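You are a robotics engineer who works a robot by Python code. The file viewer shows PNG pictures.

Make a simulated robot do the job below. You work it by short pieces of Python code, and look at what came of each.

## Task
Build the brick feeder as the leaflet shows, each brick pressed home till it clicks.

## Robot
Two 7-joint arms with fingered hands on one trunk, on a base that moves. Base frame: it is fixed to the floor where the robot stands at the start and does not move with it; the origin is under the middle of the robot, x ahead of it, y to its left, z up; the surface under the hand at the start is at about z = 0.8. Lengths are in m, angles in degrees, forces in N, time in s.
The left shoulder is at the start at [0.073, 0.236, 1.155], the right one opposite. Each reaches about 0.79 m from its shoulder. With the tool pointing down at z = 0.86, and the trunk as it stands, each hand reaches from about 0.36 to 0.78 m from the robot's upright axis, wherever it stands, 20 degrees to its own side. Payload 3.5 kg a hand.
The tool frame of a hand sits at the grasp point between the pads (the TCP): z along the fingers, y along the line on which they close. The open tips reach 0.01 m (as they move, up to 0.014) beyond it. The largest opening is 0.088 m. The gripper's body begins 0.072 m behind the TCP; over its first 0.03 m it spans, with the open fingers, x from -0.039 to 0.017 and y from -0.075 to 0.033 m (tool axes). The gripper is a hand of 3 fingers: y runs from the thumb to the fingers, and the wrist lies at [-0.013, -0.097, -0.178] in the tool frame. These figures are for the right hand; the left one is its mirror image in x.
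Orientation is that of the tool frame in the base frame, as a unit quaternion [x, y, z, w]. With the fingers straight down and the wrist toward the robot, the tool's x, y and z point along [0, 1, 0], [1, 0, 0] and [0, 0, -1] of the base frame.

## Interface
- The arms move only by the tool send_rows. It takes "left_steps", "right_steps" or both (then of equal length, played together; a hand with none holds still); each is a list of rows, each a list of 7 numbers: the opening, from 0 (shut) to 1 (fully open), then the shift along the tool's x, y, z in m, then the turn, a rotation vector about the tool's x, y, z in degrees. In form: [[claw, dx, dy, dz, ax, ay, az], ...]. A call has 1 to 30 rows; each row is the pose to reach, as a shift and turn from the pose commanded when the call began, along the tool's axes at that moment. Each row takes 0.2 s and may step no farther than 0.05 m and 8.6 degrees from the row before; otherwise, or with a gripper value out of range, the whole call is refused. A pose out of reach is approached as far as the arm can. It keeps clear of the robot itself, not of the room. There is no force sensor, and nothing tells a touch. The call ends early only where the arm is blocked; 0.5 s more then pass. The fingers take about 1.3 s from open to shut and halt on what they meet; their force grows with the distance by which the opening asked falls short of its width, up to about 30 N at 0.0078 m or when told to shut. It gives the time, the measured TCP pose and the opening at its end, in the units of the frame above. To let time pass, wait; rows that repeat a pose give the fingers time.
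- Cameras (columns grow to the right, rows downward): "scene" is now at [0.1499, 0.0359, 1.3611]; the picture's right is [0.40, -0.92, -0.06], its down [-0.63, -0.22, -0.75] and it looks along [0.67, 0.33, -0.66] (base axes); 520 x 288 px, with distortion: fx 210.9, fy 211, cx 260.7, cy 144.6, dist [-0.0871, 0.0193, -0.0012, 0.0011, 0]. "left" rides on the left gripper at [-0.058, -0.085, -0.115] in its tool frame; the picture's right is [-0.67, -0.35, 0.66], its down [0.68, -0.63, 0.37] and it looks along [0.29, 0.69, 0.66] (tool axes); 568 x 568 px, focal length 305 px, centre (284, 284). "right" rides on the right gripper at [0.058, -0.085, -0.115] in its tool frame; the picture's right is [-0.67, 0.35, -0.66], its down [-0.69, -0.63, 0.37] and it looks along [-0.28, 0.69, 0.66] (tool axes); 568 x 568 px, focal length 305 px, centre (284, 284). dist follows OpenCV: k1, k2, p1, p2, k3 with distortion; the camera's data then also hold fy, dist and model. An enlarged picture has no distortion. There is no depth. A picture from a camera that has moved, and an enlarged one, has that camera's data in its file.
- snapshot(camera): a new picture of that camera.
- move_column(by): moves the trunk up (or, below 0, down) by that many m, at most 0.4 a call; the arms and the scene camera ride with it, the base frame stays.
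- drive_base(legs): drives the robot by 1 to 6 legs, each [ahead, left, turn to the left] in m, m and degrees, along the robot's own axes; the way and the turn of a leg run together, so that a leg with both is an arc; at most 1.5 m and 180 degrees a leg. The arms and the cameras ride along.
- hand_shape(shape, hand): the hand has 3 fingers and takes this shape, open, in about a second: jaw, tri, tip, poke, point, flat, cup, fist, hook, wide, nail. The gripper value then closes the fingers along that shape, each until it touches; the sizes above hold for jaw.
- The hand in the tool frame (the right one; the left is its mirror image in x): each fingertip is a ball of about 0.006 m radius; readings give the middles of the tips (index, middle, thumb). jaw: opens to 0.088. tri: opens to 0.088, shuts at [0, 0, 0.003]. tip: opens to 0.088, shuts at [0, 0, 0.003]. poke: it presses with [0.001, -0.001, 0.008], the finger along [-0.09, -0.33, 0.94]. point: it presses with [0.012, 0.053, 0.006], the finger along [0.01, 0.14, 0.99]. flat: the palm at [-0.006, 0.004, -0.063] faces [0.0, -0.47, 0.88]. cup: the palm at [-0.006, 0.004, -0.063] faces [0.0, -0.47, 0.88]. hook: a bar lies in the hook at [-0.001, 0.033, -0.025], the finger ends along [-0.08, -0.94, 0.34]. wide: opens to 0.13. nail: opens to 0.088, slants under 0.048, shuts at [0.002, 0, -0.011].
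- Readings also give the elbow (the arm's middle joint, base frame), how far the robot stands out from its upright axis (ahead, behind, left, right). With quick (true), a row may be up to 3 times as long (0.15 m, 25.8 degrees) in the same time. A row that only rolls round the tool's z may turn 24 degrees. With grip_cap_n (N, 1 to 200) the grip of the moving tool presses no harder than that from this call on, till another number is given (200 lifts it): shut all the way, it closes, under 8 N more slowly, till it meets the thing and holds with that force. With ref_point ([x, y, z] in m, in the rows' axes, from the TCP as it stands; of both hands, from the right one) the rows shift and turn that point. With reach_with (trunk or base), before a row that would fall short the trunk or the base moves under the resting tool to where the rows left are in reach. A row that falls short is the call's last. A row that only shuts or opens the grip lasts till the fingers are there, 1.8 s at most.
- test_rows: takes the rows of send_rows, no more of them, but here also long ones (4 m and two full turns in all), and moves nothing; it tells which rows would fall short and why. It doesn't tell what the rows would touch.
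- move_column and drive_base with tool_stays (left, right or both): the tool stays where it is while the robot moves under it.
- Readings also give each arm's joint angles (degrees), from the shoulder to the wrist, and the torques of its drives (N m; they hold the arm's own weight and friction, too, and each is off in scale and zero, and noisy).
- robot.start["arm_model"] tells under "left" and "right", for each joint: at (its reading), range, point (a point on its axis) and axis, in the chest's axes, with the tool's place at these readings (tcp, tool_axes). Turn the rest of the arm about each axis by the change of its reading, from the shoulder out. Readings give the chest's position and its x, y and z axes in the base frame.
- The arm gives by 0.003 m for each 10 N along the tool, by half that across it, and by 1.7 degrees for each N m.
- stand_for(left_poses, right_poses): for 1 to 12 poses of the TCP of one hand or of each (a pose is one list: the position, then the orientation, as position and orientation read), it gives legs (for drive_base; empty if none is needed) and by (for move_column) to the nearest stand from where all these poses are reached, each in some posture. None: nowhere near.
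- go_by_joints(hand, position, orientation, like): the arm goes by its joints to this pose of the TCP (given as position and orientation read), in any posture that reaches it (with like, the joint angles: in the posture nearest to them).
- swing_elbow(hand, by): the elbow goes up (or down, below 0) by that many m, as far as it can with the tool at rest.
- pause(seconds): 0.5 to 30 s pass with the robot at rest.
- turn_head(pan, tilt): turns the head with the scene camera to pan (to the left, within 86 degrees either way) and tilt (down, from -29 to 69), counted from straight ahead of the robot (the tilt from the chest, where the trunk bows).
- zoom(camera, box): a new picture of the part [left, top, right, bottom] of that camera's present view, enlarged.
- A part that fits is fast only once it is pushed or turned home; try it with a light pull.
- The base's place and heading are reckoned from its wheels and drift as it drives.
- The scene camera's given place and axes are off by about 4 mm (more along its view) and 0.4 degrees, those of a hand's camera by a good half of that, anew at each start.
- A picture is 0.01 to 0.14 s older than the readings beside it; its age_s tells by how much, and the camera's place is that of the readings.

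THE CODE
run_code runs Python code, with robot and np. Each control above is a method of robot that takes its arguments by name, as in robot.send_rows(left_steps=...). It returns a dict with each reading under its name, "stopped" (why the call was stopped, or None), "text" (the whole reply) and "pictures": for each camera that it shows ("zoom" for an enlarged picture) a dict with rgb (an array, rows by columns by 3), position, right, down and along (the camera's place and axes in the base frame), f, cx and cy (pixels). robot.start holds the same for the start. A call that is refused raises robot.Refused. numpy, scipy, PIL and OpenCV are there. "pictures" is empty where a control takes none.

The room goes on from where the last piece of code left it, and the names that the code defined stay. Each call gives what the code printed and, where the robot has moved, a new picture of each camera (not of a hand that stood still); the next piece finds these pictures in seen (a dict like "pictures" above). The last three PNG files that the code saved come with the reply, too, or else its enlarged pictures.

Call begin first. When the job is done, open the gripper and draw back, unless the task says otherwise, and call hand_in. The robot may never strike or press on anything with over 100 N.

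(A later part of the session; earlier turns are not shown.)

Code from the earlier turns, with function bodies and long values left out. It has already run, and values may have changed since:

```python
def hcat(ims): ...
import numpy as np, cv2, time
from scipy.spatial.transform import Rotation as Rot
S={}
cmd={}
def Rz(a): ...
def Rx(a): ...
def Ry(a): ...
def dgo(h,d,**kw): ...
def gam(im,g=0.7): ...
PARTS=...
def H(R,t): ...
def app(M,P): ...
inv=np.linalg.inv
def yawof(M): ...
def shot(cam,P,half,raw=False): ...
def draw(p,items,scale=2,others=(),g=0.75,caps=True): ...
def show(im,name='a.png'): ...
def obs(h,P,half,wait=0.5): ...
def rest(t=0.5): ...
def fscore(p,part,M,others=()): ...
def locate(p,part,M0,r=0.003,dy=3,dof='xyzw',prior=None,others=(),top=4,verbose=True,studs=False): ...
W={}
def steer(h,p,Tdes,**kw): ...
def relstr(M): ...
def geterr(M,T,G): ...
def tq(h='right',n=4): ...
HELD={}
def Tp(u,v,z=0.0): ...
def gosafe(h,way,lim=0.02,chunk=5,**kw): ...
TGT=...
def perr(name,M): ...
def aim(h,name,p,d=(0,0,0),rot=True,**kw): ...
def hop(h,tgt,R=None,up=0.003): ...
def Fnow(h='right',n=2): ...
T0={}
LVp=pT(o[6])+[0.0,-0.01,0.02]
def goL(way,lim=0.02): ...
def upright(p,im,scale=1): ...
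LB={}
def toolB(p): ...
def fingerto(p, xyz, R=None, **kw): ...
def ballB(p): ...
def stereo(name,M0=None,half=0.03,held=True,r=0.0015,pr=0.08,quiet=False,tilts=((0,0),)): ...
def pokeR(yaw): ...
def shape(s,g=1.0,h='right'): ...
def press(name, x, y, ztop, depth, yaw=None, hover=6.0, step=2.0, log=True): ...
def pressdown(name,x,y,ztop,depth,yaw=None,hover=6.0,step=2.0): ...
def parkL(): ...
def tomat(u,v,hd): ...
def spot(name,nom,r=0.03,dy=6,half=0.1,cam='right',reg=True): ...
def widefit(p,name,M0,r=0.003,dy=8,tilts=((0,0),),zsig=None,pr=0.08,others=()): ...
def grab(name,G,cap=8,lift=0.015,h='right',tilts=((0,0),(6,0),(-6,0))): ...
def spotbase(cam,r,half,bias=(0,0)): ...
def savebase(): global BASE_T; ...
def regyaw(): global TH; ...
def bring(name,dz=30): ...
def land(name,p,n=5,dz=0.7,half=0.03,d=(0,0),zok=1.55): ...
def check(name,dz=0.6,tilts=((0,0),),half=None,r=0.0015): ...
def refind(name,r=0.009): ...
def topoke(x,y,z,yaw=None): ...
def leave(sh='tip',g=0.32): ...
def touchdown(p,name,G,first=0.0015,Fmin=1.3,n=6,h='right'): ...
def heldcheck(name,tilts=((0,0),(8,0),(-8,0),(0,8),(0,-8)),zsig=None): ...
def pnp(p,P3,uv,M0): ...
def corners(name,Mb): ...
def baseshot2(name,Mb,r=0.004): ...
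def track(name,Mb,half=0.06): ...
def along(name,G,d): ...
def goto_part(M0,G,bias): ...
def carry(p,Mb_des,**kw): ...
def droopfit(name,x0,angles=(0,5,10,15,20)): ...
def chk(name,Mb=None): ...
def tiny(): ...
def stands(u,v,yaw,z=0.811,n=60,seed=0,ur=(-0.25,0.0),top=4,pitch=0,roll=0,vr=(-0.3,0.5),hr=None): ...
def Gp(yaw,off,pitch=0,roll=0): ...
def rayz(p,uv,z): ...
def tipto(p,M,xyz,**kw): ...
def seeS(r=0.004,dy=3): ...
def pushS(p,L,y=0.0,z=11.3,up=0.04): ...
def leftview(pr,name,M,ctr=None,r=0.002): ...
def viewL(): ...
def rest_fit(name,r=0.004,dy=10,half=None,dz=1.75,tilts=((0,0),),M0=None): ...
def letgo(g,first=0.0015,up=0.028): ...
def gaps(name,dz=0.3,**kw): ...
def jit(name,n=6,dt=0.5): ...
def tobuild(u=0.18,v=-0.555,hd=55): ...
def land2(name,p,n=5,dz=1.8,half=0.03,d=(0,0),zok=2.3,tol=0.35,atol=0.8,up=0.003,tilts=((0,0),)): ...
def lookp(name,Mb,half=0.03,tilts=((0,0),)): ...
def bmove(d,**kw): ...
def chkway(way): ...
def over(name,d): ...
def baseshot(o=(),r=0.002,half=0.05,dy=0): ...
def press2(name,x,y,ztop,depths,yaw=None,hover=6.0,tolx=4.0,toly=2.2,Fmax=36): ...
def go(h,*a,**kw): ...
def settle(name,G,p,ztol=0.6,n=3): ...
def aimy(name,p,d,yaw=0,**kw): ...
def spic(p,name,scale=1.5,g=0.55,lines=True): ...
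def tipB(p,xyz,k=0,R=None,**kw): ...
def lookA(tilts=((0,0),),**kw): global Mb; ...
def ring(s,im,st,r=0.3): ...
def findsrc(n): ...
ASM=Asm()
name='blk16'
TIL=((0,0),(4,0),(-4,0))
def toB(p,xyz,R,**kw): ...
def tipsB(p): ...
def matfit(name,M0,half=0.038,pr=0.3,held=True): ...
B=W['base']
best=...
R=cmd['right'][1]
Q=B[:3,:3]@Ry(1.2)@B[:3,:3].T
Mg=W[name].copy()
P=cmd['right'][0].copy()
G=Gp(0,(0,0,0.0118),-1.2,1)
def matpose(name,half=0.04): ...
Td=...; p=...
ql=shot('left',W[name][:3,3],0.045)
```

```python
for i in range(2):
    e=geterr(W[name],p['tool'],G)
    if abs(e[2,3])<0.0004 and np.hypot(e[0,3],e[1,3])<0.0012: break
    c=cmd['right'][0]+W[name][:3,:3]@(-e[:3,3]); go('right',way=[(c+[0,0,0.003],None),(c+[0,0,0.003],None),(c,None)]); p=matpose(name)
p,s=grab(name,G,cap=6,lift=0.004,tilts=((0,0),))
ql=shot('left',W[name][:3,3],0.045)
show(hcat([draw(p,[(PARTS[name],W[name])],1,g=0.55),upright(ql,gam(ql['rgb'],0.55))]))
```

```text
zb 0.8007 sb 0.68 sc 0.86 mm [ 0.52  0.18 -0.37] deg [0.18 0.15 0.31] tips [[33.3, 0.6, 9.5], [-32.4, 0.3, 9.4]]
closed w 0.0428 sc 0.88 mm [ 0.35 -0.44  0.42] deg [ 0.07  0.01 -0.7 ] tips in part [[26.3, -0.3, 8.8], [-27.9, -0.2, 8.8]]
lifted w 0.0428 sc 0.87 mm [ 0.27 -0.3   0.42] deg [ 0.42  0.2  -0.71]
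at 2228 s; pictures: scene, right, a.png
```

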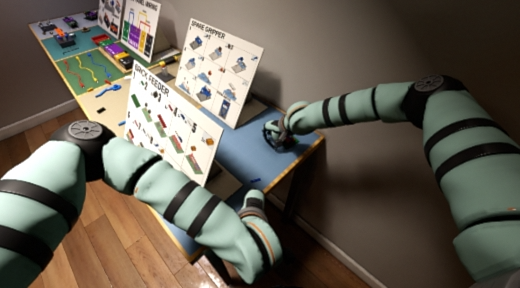

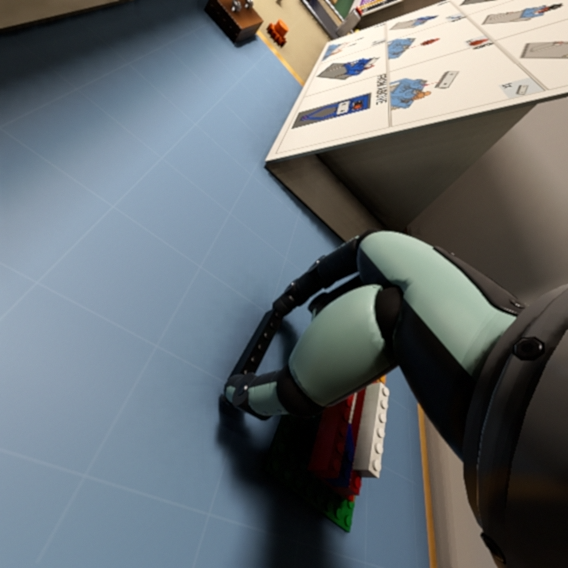

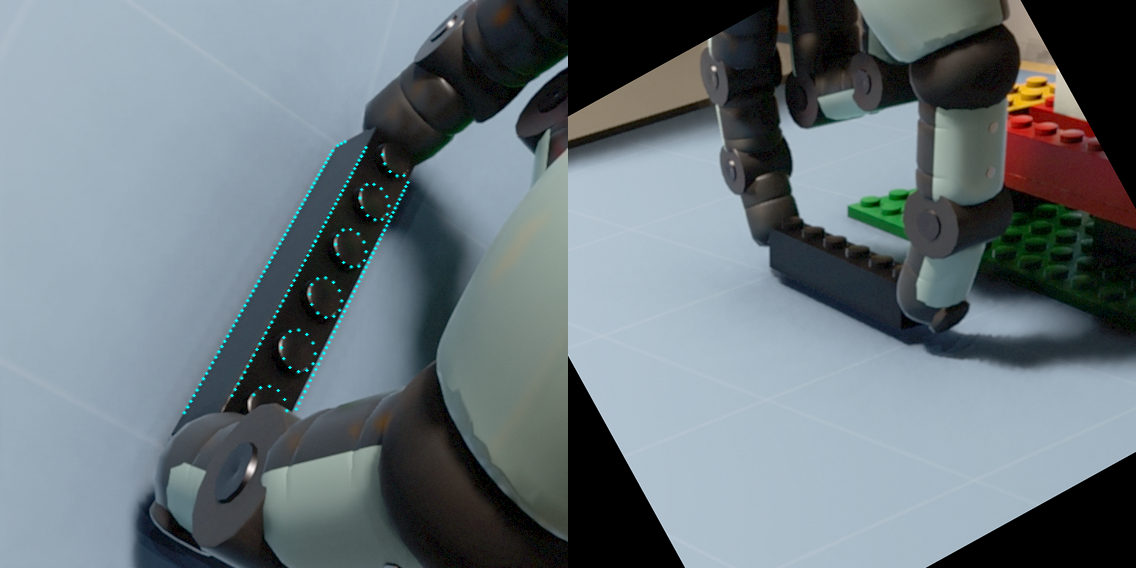

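```python
im=jit(name,3,2.0)
p=obs('right',W[name][:3,3],0.036); s=fscore(p,PARTS[name],p['tool']@HELD['right']); print(s,p['w'])
if s>0.7:
    P,R=over(name,(0,0,18)); P0=cmd['right'][0].copy(); P0[2]=P[2]
    ok=gosafe('right',[(P0,None),(P,R)])
    goL([(Tp(*LVp),None)],lim=0.012); LB['wide']=True
    p,s=heldcheck(name,tilts=TIL); refind(name)
    p=stereo(name,half=0.038,tilts=TIL); aim('right',name,p,(0,0,8))
    p=stereo(name,half=0.038,tilts=TIL); print(tipsB(p)); show(spic(p,name))
```

```text
0.87 mm [ 0.39 -0.87  0.43] deg [ 0.35 -0.    0.47] 0.0426 [[-0.4, 26.8, 2.6], [-1.1, -27.2, 2.0]]
0.87 mm [ 0.35 -0.65  0.42] deg [0.46 0.01 0.06] 0.0426 [[-0.4, 26.8, 2.6], [-0.2, -27.7, 2.3]]
0.86 mm [ 0.42 -0.69  0.43] deg [0.47 0.06 0.1 ] 0.0427 [[-0.4, 26.8, 2.6], [-1.4, -28.0, 1.9]]
0.6998131061310595 0.0427
at 2234 s; pictures: scene, 4048_zoom.png, 4051_zoom.png, 4054_zoom.png
```

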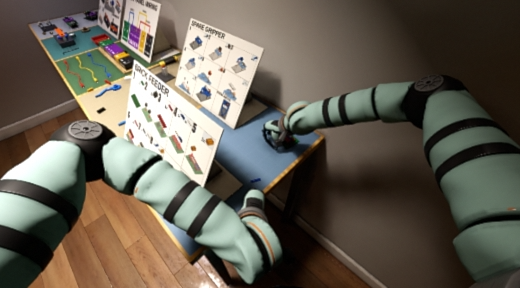

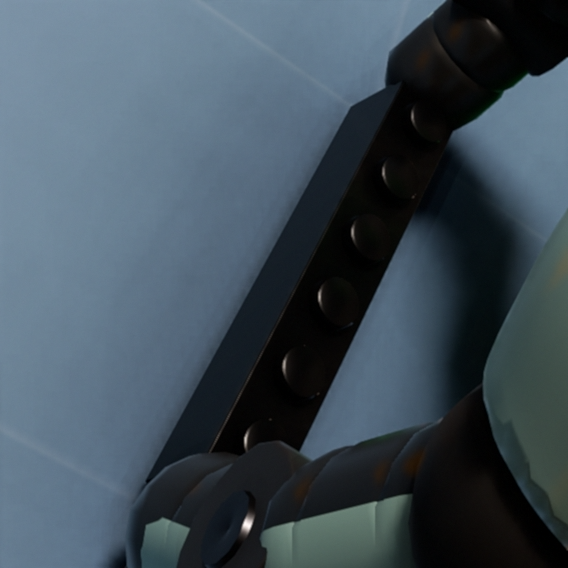

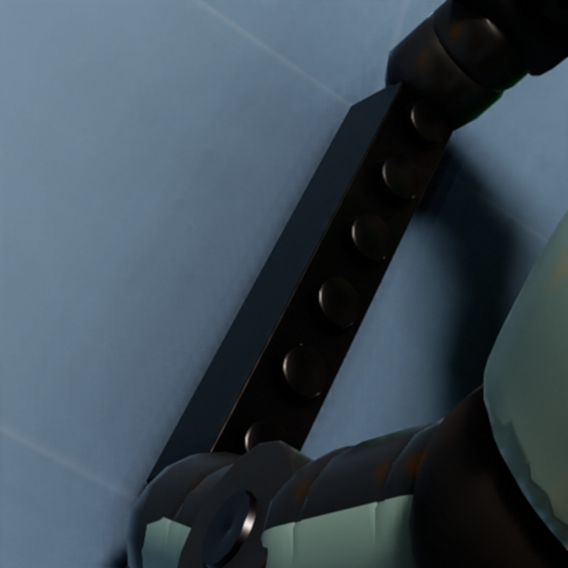

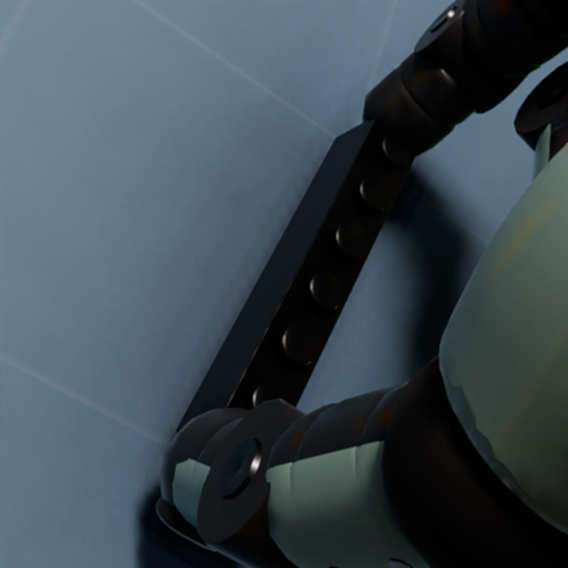

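```python
P,R=over(name,(0,0,18)); P0=cmd['right'][0].copy(); P0[2]=P[2]
ok=gosafe('right',[(P0,None),(P,R)])
goL([(Tp(*LVp),None)],lim=0.012); LB['wide']=True
p,s=heldcheck(name,tilts=TIL); refind(name)
p=stereo(name,half=0.038,tilts=TIL); aim('right',name,p,(0,0,8))
p=stereo(name,half=0.038,tilts=TIL); print(tipsB(p)); show(spic(p,name))
```

```text
plan q [  92.   53. -110.   76.   95.  -22.   30.] err 0.0 {'SG': (0.097, 'fing'), 'wall': (0.044, 'wrist')}
arrived q [94.9, 53.1, -114.4, 77.1, 95.9, -18.8, 30.4] {'SG': (0.116, 'palm'), 'wall': (0.045, 'wrist')}
ikerr 0.000 leaf 0.074 table 0.060 arm 0.115 trunk 0.023 margin 27 [  92.   19.  -99.  112.   64. -111.  138.]
left arrived [91.4, 18.5, -98.6, 112.4, 64.3, -111.8, 138.6] [0.077 0.065 0.115]
held sc 0.93 T(0.7125 -0.1640 0.8425) yawT 81.79 pitch -0.35 roll -0.43 w 0.0426
blk16 stereo [-0.27  0.59 16.59] [0.3 0.5 0.3] sc [0.93 0.88] lb 0.86 | tool [  7.9 -12.   53.4] cmd-tool [-1.   0.8  1.9] base (0.7248 -0.1582 -98.6 w 0.0426
blk16 stereo [0.39 0.15 7.35] [-0.2 -0.7  0.3] sc [0.91 0.89] lb 0.84 | tool [  8.2 -12.2  43.9] cmd-tool [-0.9  0.3  3.5] base (0.7244 -0.1575 -98.5 w 0.0426
[[-18.6, -12.1, 41.8], [36.1, -12.2, 41.1]]
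at 2239 s; pictures: scene, right, left, a.png
```

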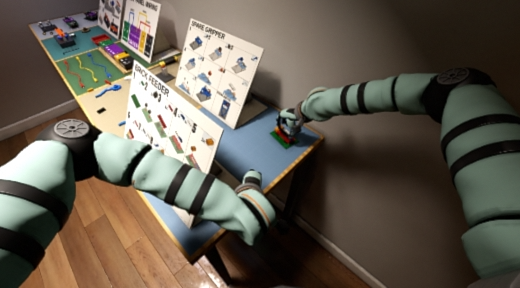

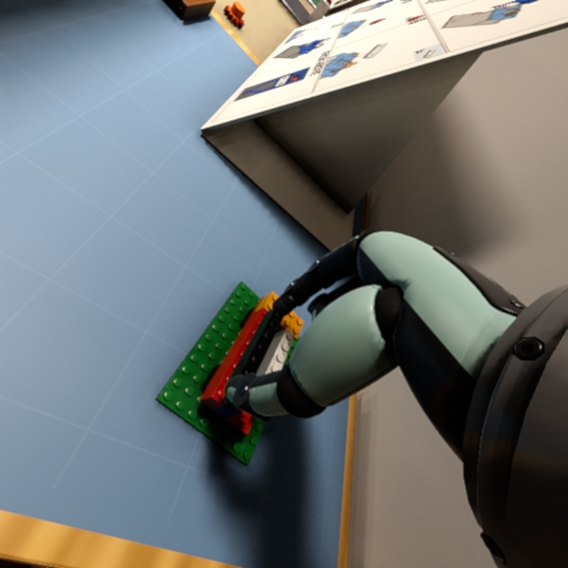

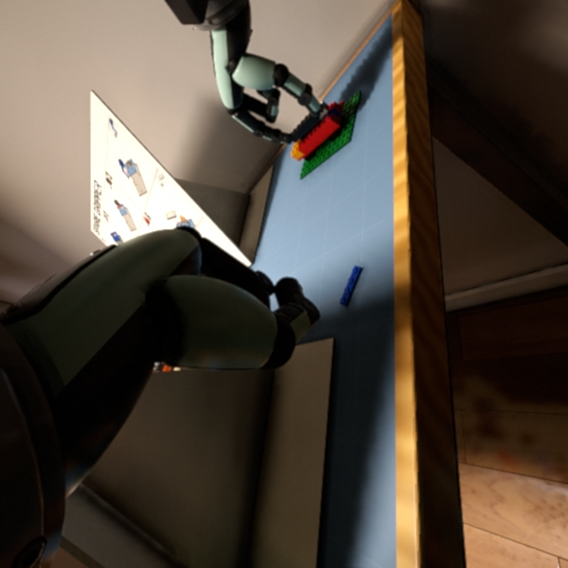

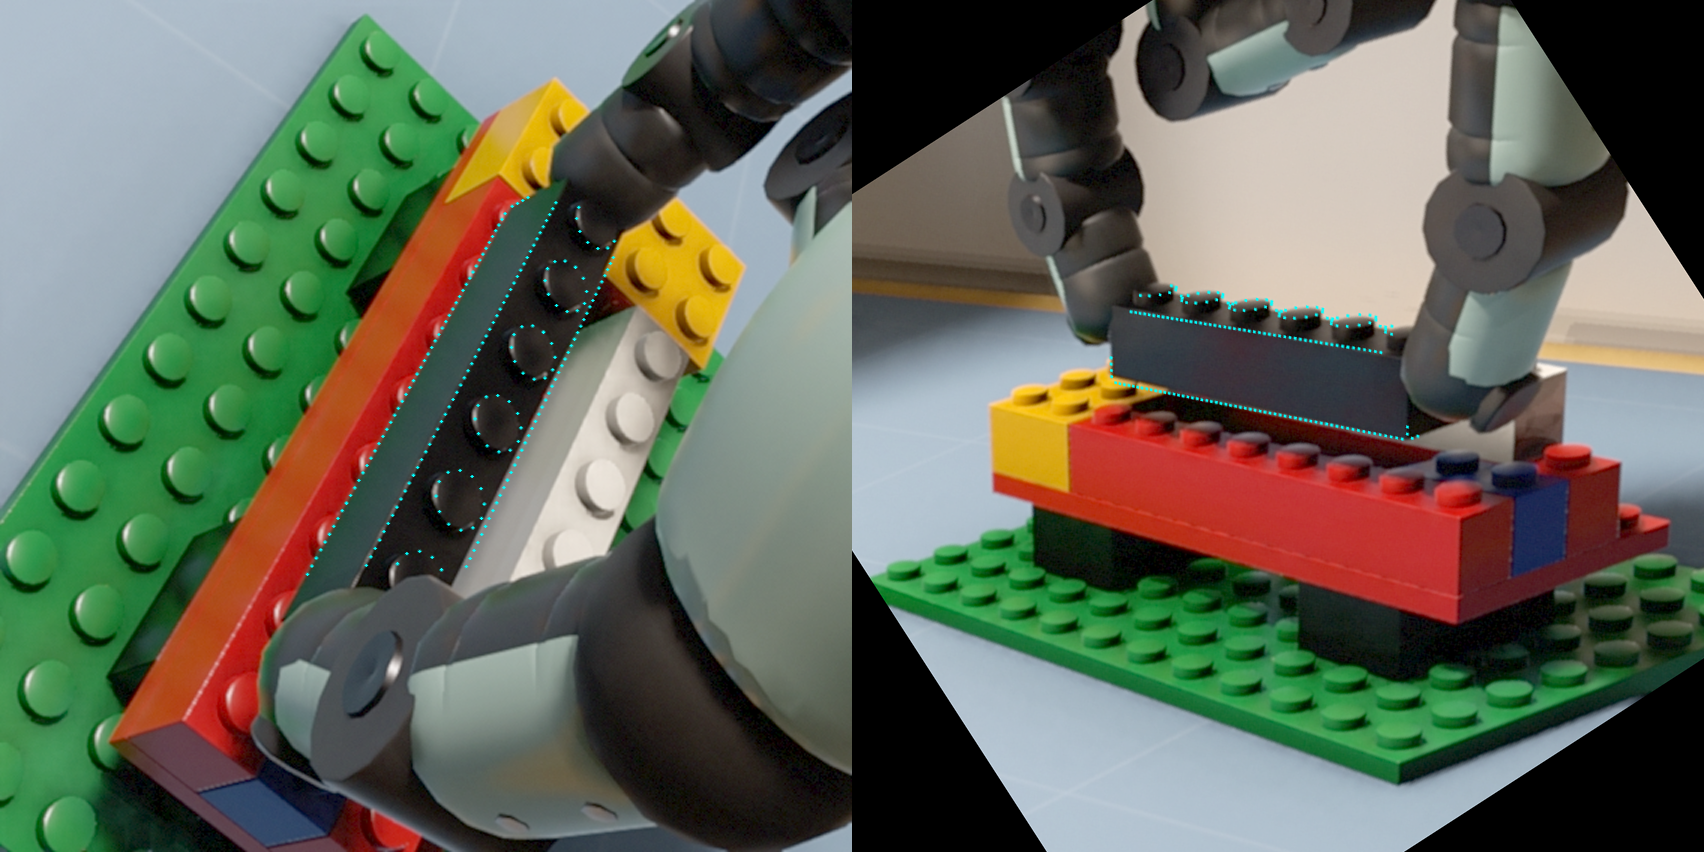

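```python
aim('right',name,p,(0,0,4.5))
p=stereo(name,half=0.038); T0['right']=tq()
p,ok=land2(name,p,dz=1.2,zok=1.62,tol=0.4,half=0.038,up=0.002,n=4); print(ok,tipsB(p))
show(spic(p,name))
```

```text
blk16 stereo [-0.78 -0.27  4.9 ] [0.3 0.  0.4] sc [0.88 0.87] lb 0.85 | tool [  7.3 -12.9  41.7] cmd-tool [-0.5  0.2  2.4] base (0.7244 -0.1581 -98.6 w 0.0426
blk16 stereo [-0.25  0.4   1.42] [-0.3  0.9  0.3] sc [0.88 0.75] lb 0.85 | tool [  8.  -11.9  38.1] cmd-tool [-1.7 -0.5  1.6] base (0.7250 -0.1575 -98.8 w 0.0426
     F [ 0.4  0.7 -0.8]
blk16 stereo [-0.01 -0.16  2.11] [0.2 0.8 0.3] sc [0.88 0.77] lb 0.85 | tool [  8.1 -12.5  38.7] cmd-tool [-0.6  0.1  0.6] base (0.7241 -0.1582 -98.9 w 0.0426
     F [-0.2  0.2 -0.2]
blk16 stereo [ 0.05 -0.34  1.34] [2.2 0.5 0.3] sc [0.88 0.81] lb 0.86 | tool [  8.2 -13.   37.8] cmd-tool [-0.2  0.4  1.1] base (0.7243 -0.1585 -99.0 w 0.0426
     F [ 0.1  0.2 -1.1]
True [[-18.6, -12.9, 35.9], [36.3, -12.8, 34.8]]
at 2250 s; pictures: scene, right, a.png
```

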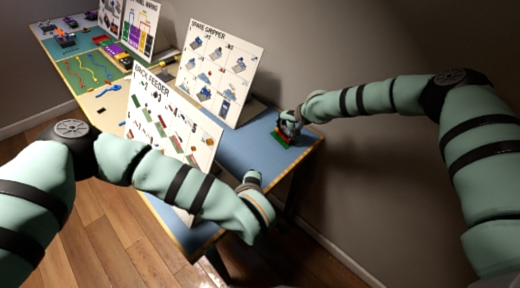

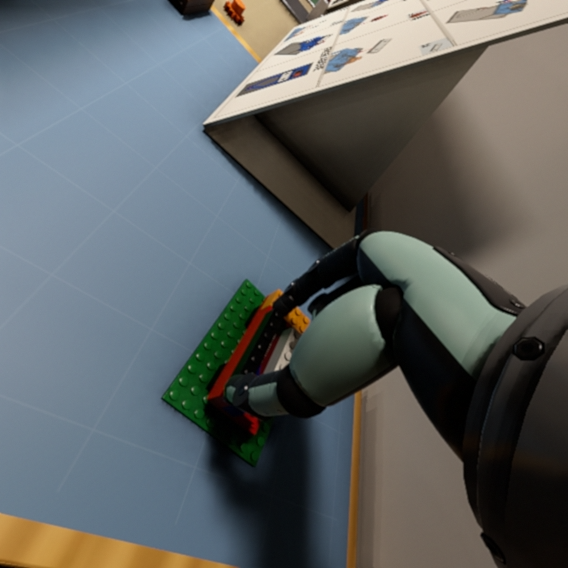

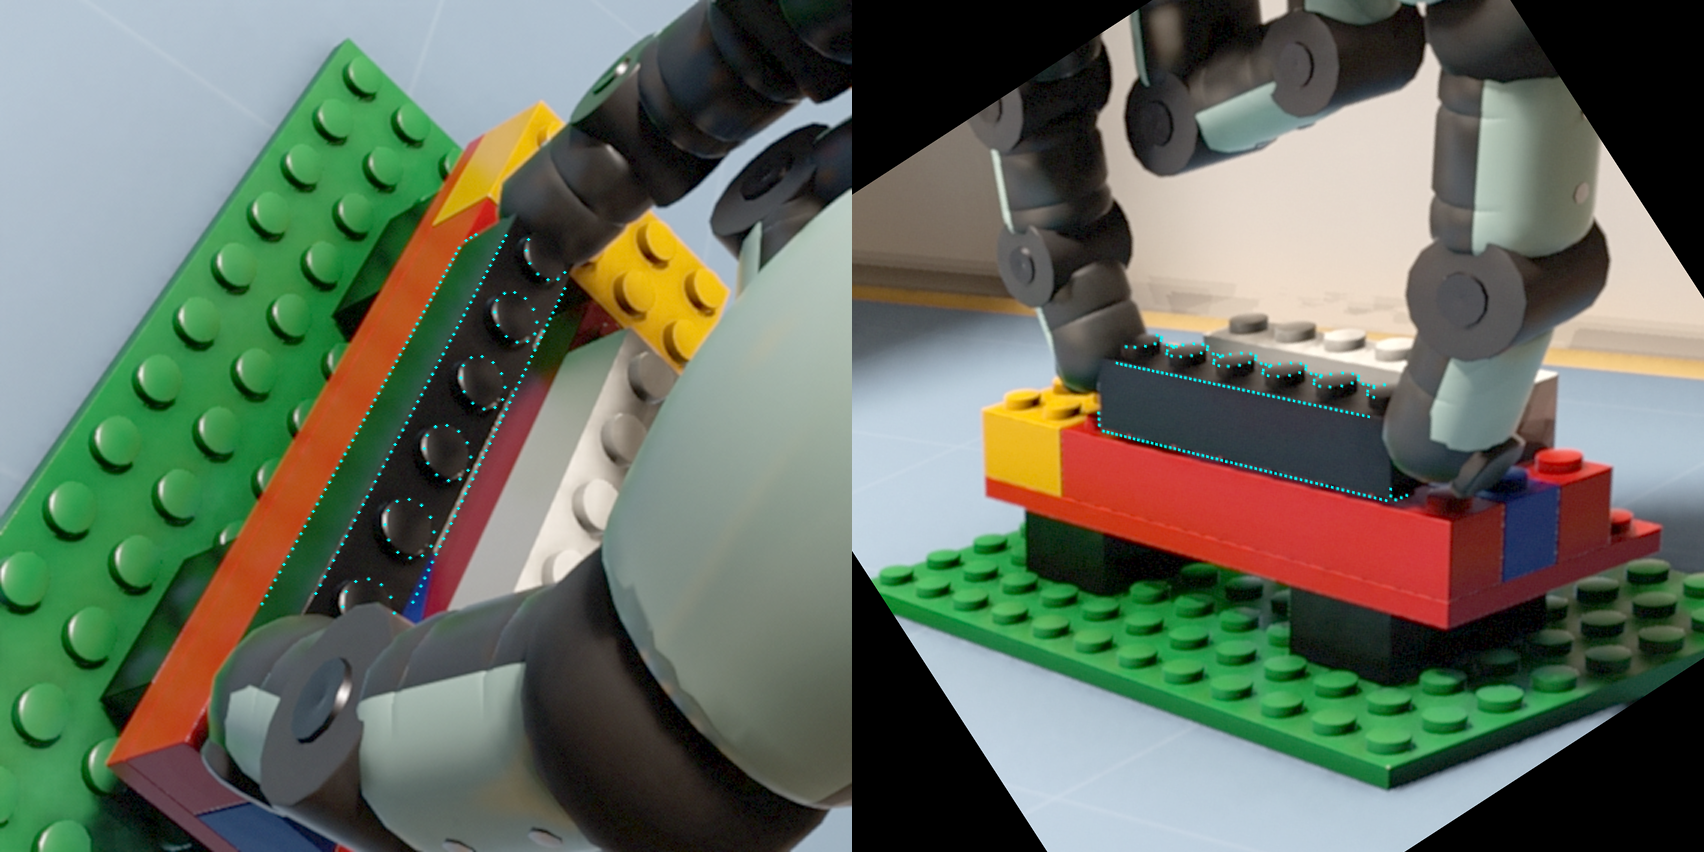

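```python
for i in range(3):
    bmove((0,0.2,-0.8)); p=stereo(name,half=0.038); F=Fnow(n=2); print(F,tipsB(p))
    e,a=perr(name,p['M'])
    if F[2]<-4 or abs(a[0])>4.5: break
show(spic(p,name))
```

```text
blk16 stereo [ 0.17 -0.4   1.46] [1.9 0.3 0.3] sc [0.89 0.77] lb 0.86 | tool [  8.3 -13.   37.9] cmd-tool [-0.1  0.3  0.3] base (0.7244 -0.1584 -99.0 w 0.0426
[ 0.3  0.6 -1.4] [[-18.6, -12.9, 36.0], [36.3, -12.7, 34.9]]
blk16 stereo [ 0.44 -0.31  1.53] [1.  0.3 1.3] sc [0.87 0.76] lb 0.86 | tool [  8.2 -12.9  37. ] cmd-tool [0.1 0.3 0.5] base (0.7243 -0.1584 -99.0 w 0.0429
[ 0.6 -0.1 -3.1] [[-18.6, -12.8, 35.2], [37.4, -12.3, 34.0]]
blk16 stereo [ 0.35 -0.19  1.48] [2.4 0.3 1. ] sc [0.87 0.74] lb 0.85 | tool [  8.3 -13.   36.6] cmd-tool [0.5 0.2 0.1] base (0.7243 -0.1583 -99.0 w 0.0427
[-0.1  0.2 -3.6] [[-18.6, -12.9, 34.8], [37.6, -11.6, 33.8]]
at 2256 s; pictures: scene, a.png
```

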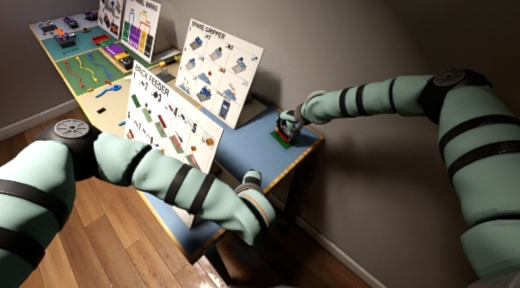

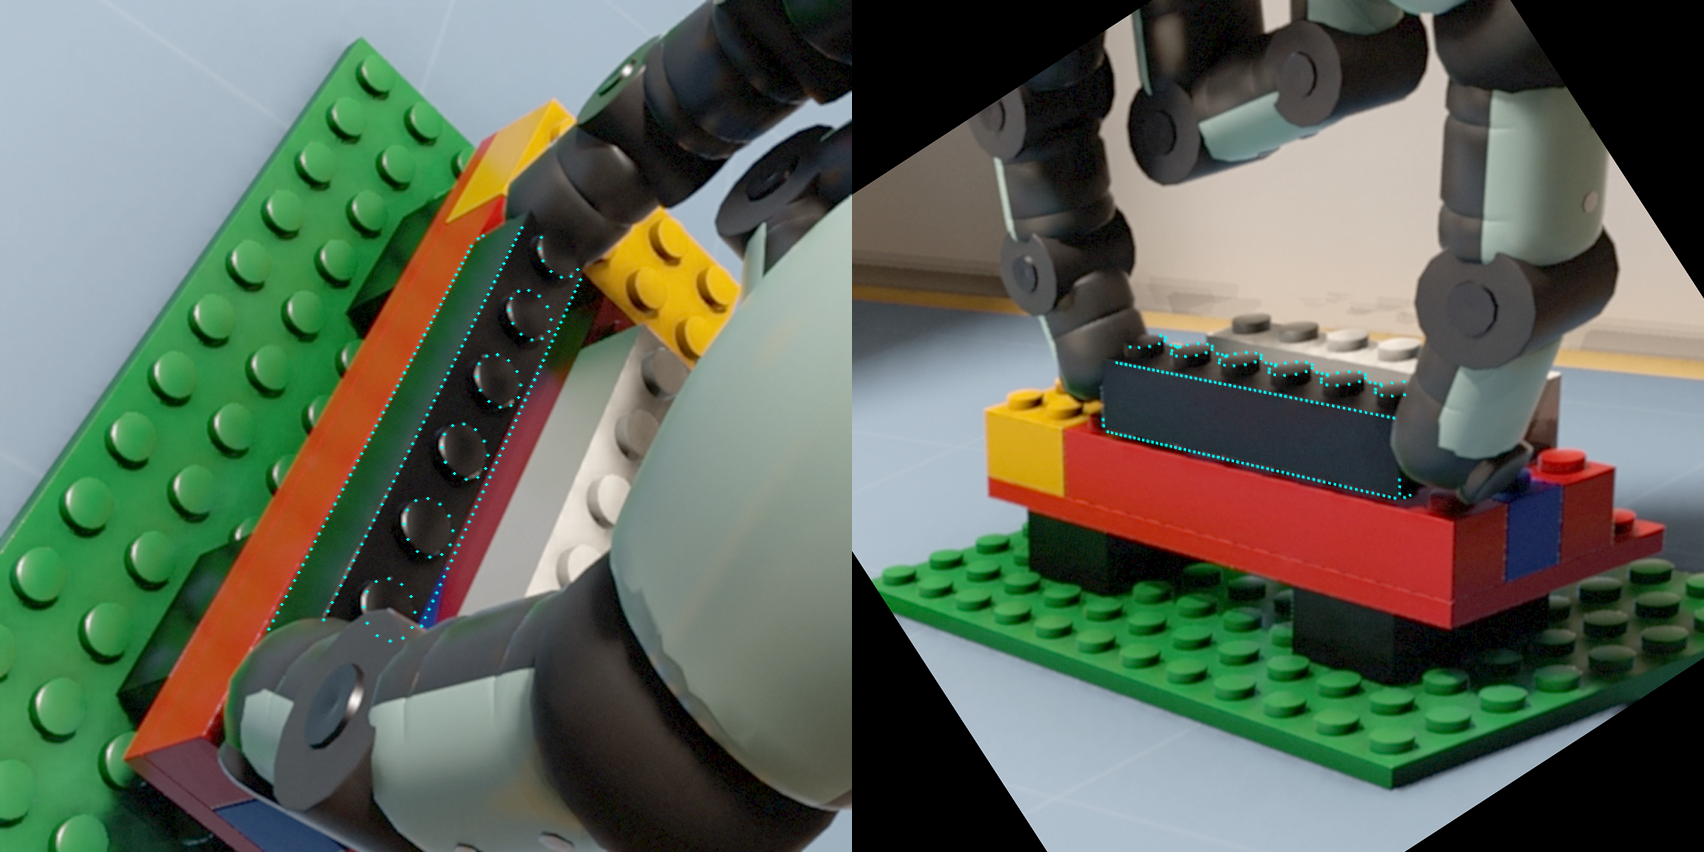

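```python
def ends(p,L=24):
    e,a=perr(name,p['M']); t=np.radians(a)
    print('   ends y',np.round([e[1]-L*t[2],e[1]+L*t[2]],2),'z',np.round([e[2]+L*t[1],e[2]-L*t[1]],2),'F',Fnow(n=1)); return e,a
bmove((-0.2,0,1.3)); p=stereo(name,half=0.038); e,a=ends(p)
for i in range(4):
    if abs(e[1])<0.2 and abs(a[2])<0.45 and abs(e[0])<0.3: break
    Bx=W['base'][:3,:3]; Q=Rz(-a[2]*0.7); tgt=cmd['right'][0]-Bx@np.array([e[0],e[1],0])*0.8/1000
    hop('right',tgt,Q@cmd['right'][1],0.0015); p=stereo(name,half=0.038); e,a=ends(p)
print(tipsB(p))
```

```text
blk16 stereo [ 0.01 -0.21  1.12] [ 7.  -0.4 -0.2] sc [0.82 0.8 ] lb 0.86 | tool [  7.6 -13.1  36.8] cmd-tool [0.6 0.1 1.4] base (0.7241 -0.1587 -99.1 w 0.0426
   ends y [-0.12 -0.3 ] z [0.96 1.27] F [-0.1  0.8 -1.9]
blk16 stereo [-0.2   0.36  1.12] [ 8.5  0.3 -0.1] sc [0.84 0.79] lb 0.86 | tool [  7.6 -13.2  36.9] cmd-tool [-0.8 -1.   0.6] base (0.7258 -0.1576 -98.5 w 0.0428
   ends y [0.39 0.32] z [1.23 1.01] F [ 0.2  0.7 -1.6]
blk16 stereo [-0.19  0.31  1.19] [ 8.2  0.3 -0.1] sc [0.88 0.77] lb 0.85 | tool [  7.6 -12.6  36.9] cmd-tool [-0.5 -1.   0.7] base (0.7247 -0.1579 -100.0 w 0.0428
   ends y [0.37 0.25] z [1.3  1.08] F [ 0.2  0.1 -1.7]
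blk16 stereo [-0.41  0.33  1.14] [6.4 0.4 0.4] sc [0.84 0.77] lb 0.86 | tool [  7.6 -12.9  36.7] cmd-tool [-0.2 -0.7  1.7] base (0.7244 -0.1581 -98.7 w 0.0428
   ends y [0.15 0.51] z [1.32 0.96] F [ 0.1  0.6 -2. ]
blk16 stereo [-0.12  0.36  1.12] [ 7.6  0.3 -0.1] sc [0.86 0.78] lb 0.86 | tool [  7.6 -13.   36.8] cmd-tool [ 0.1 -0.5  1. ] base (0.7238 -0.1585 -98.6 w 0.0428
   ends y [0.4  0.32] z [1.25 1.  ] F [ 0.1  0.3 -1.6]
[[-19.3, -12.7, 35.0], [36.1, -12.9, 32.6]]
at 2267 s; pictures: scene, 4159_zoom.png, 4164_zoom.png, 4166_zoom.png
```

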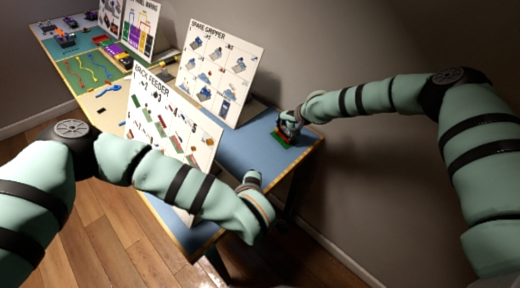

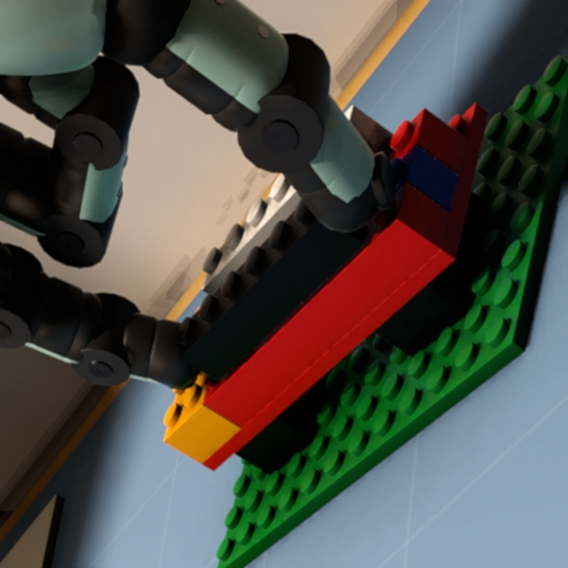

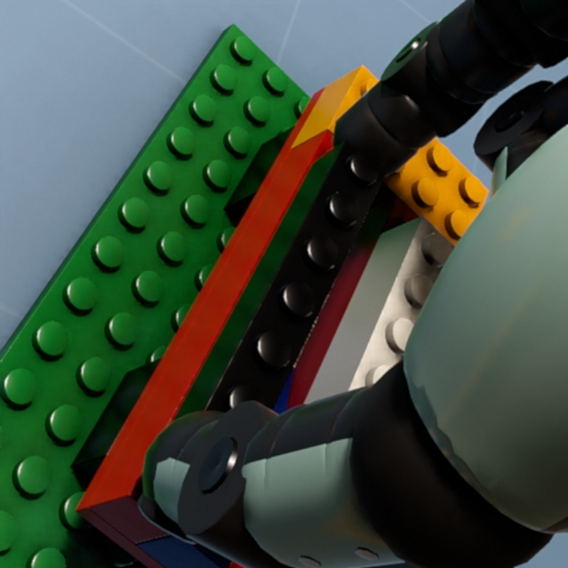

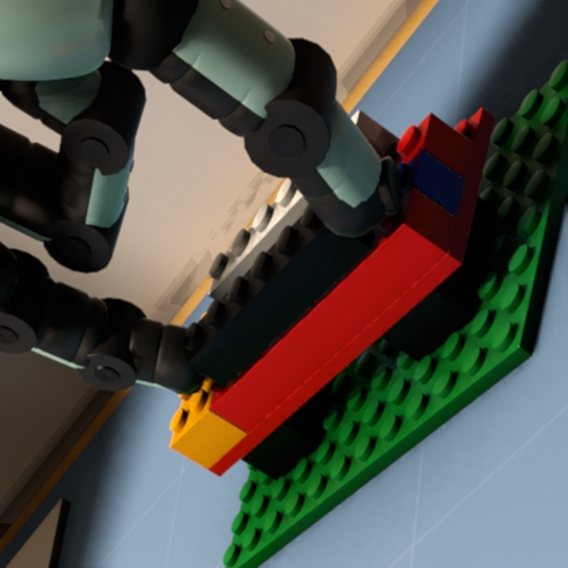

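```python
for i in range(4):
    bmove((0,0.55,0)); p=stereo(name,half=0.038); e,a=ends(p)
    if a[0]<3: break
print(tipsB(p)); show(spic(p,name))
```

```text
blk16 stereo [-0.2   0.39  1.04] [ 6.9  0.2 -0.1] sc [0.86 0.79] lb 0.85 | tool [  7.6 -12.8  37.1] cmd-tool [-0.5 -0.9  0.3] base (0.7249 -0.1582 -98.6 w 0.0428
   ends y [0.43 0.34] z [1.14 0.94] F [-0.3 -0.3  0.1]
blk16 stereo [-0.18  0.36  1.05] [ 6.5  0.2 -0.1] sc [0.86 0.78] lb 0.85 | tool [  7.7 -12.8  37.1] cmd-tool [ 0.  -0.9  0.3] base (0.7249 -0.1581 -98.5 w 0.0428
   ends y [0.42 0.31] z [1.15 0.95] F [-0.   0.6 -1.1]
blk16 stereo [-0.11  0.36  1.06] [ 6.5  0.3 -0.1] sc [0.87 0.8 ] lb 0.86 | tool [  7.6 -12.8  36.9] cmd-tool [-0.6 -0.4  1.5] base (0.7259 -0.1588 -98.5 w 0.0428
   ends y [0.41 0.31] z [1.18 0.93] F [-0.3 -1.5  0.5]
blk16 stereo [-0.38  0.37  0.99] [5.3 0.5 0.5] sc [0.86 0.81] lb 0.85 | tool [  8.1 -12.1  37.1] cmd-tool [-0.1 -0.6  1.4] base (0.7254 -0.1582 -99.3 w 0.0425
   ends y [0.15 0.59] z [1.22 0.76] F [-0.   0.3 -0.8]
[[-19.3, -12.2, 34.2], [35.4, -13.1, 33.9]]
at 2273 s; pictures: scene, a.png
```

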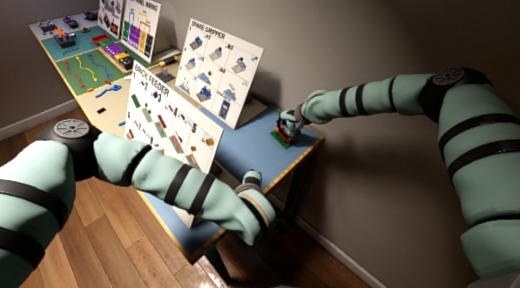

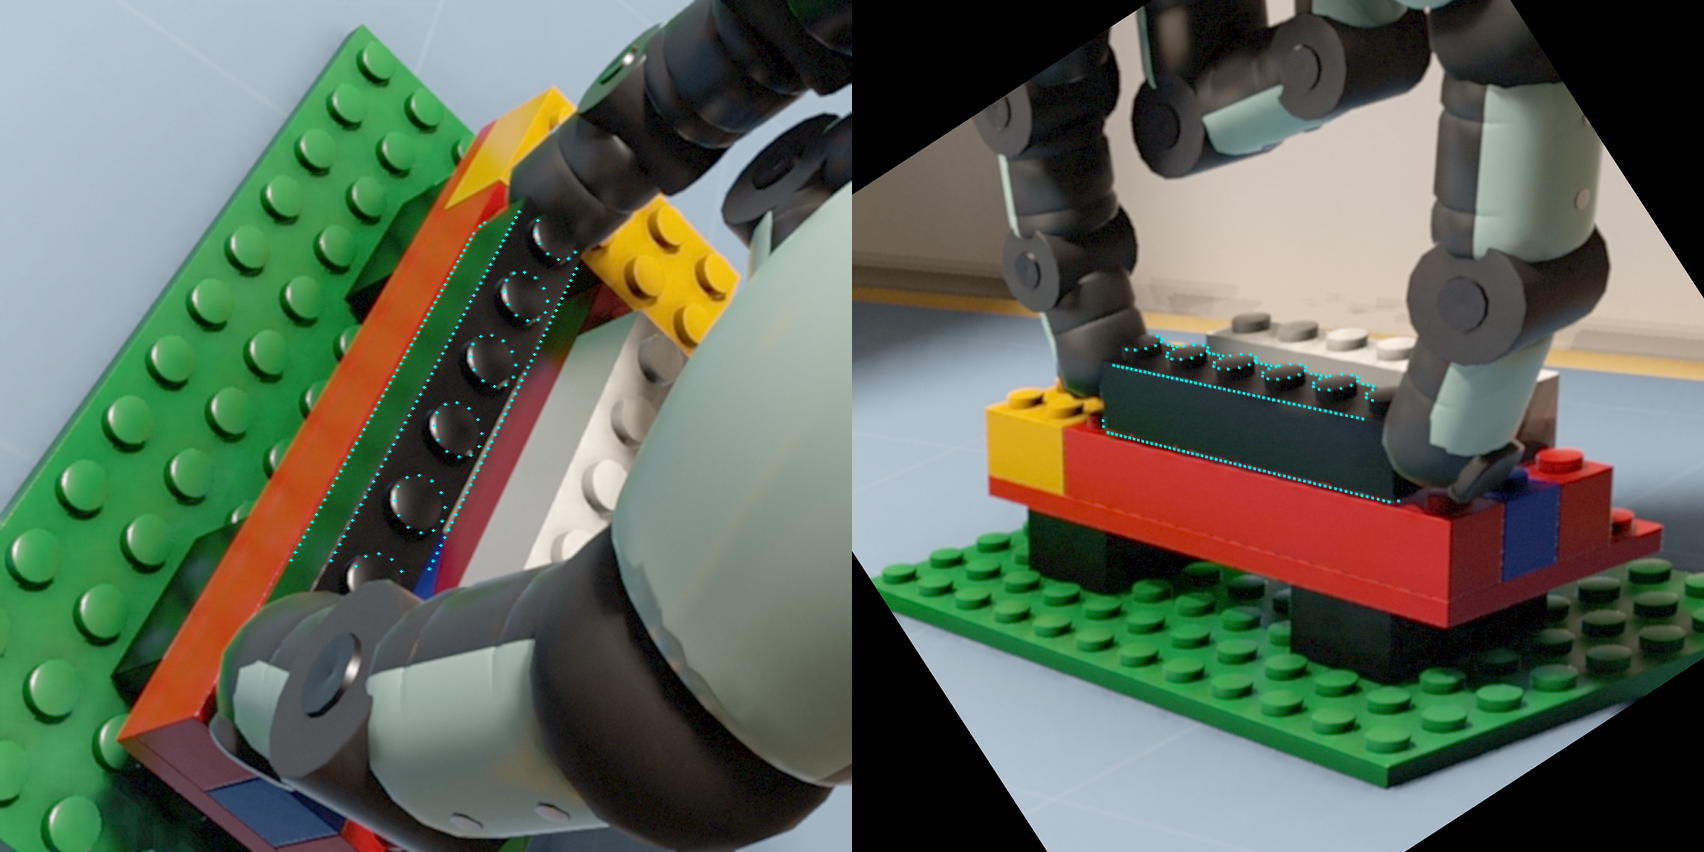

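```python
go('right',g=0.61,hold=3); rest(1.0)
p=stereo(name,M0=p['M'],held=False,half=0.038); ends(p); print(tipsB(p)); show(spic(p,name))
```

```text
blk16 stereo [-0.16  0.35  1.02] [ 6.5  0.4 -0.1] sc [0.83 0.8 ] lb 0.85 | tool [  8.  -12.1  36.7] cmd-tool [-0.1 -0.6  1.6] base (0.7254 -0.1584 -99.2 w 0.0564
   ends y [0.41 0.3 ] z [1.18 0.85] F [-0.2  0.5 -0.6]
[[-25.4, -12.4, 33.8], [41.8, -11.6, 32.9]]
at 2276 s; pictures: scene, right, a.png
```

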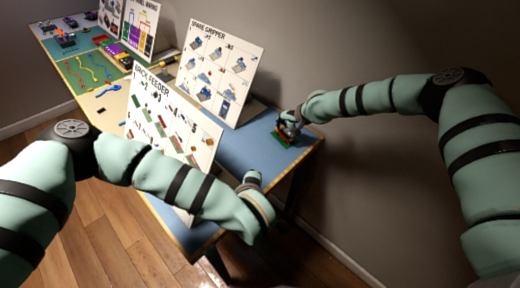

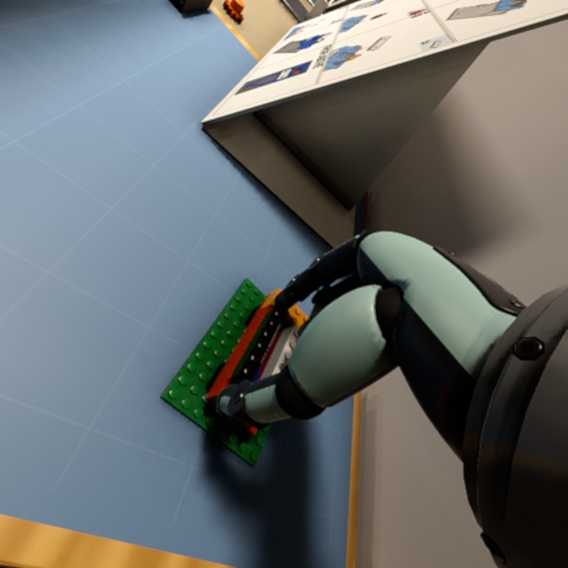

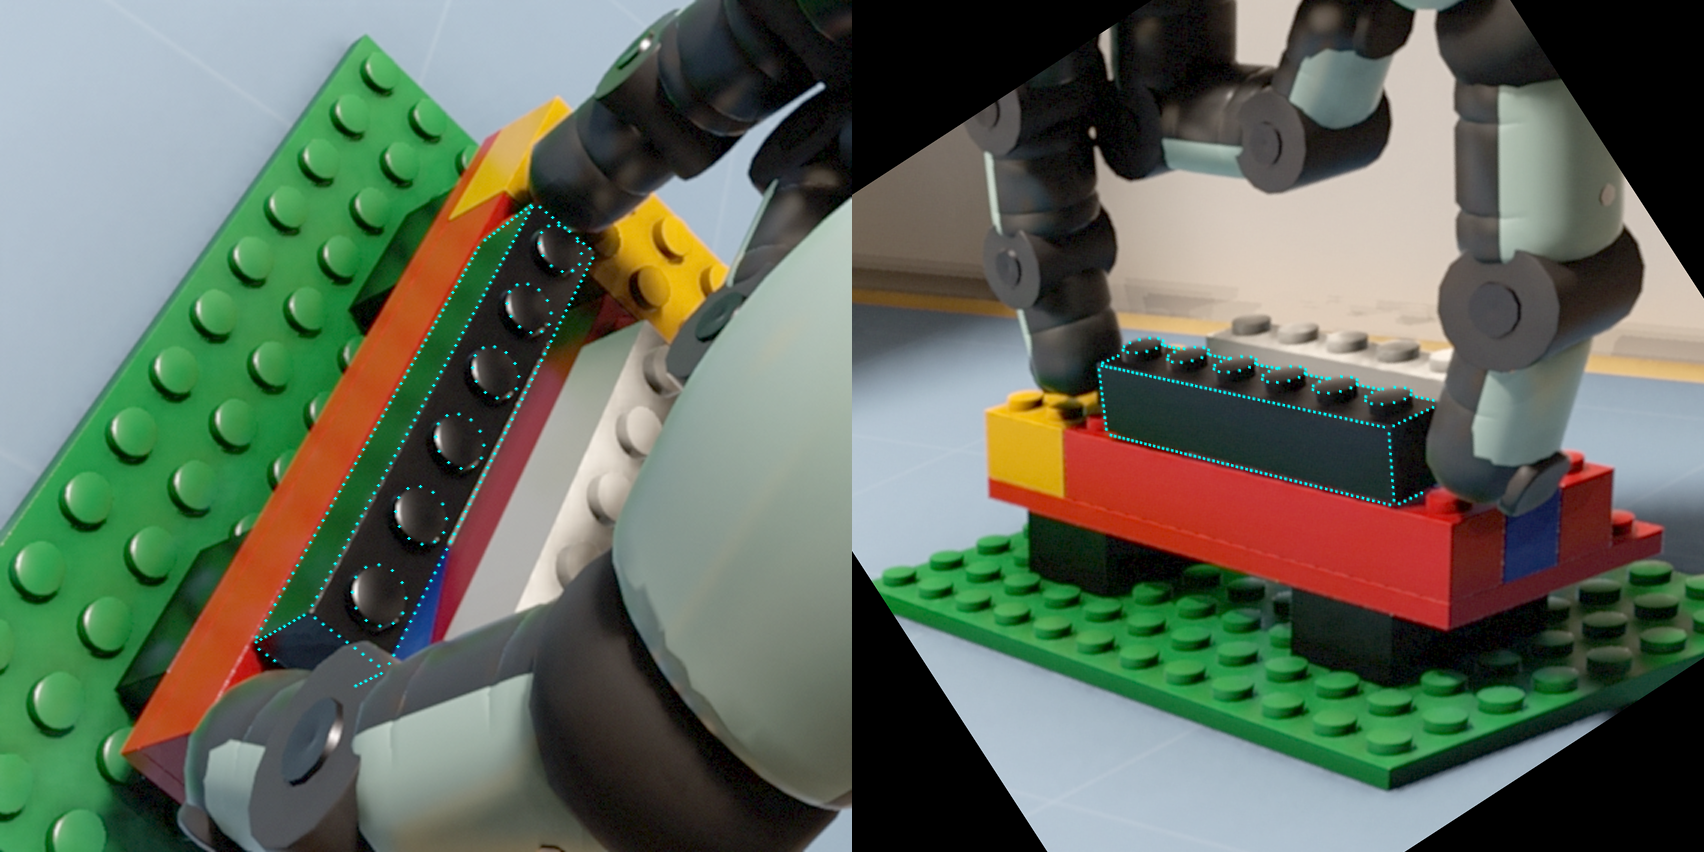

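```python
dgo('right',[0,0,0.006],step=0.003); dgo('right',[0,0,0.03],step=0.01)
topoke(8,-12,66)
p=gaps(name,dz=1.0,tilts=((0,0),(6,0)))
F=press2(name,8.5,-11.6,38.0,(3,6),toly=1.5)
dgo('right',[0,0,0.012]); p=gaps(name,dz=0.7,tilts=((0,0),(5,0))); show(spic(p,name))
```

```text
plan q [ 68.  61. -80.  85.  49. -16.  54.] err 0.0 {'SG': (0.127, 'palm'), 'wall': (0.04, 'wrist')}
arrived q [71.6, 61.9, -84.5, 85.8, 42.3, -14.8, 62.8] {'SG': (0.141, 'palm'), 'wall': (0.042, 'wrist')}
blk16 stereo [-0.17  0.27  1.05] [ 6.2  0.2 -0.1] sc [0.86 0.81] lb 0.88 | tool [  7.8 -12.2  64. ] cmd-tool [ 0.5 -0.4  2.1] base (0.7250 -0.1581 -99.1 w 0.0002
   gaps [1.4 1.6 0.5 0.7] at [[32, -8], [-16, -8], [32, -16], [-16, -16]]
  press (8.5, -11.6) d 3 F [-0.3 -1.5 -2.6] ball [  7.8 -11.1  41.8] nom [  8.5 -11.1  42.7] base (0.7252 -0.1590 sb 0.79
  press (8.5, -11.6) d 6 F [-0.8 -1.  -8.7] ball [  7.3 -12.1  42.1] nom [  8.7 -11.5  42.5] base (0.7255 -0.1582 sb 0.78
blk16 stereo [-0.17 -0.15  0.9 ] [6.9 0.3 0.1] sc [0.87 0.81] lb 0.87 | tool [ 9.  -8.7 63. ] cmd-tool [0.1 0.5 2.4] base (0.7252 -0.1583 -99.1 w 0.0002
   gaps [1.3 1.5 0.3 0.5] at [[32, -8], [-16, -8], [32, -16], [-16, -16]]
at 2291 s; pictures: scene, right, a.png
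```

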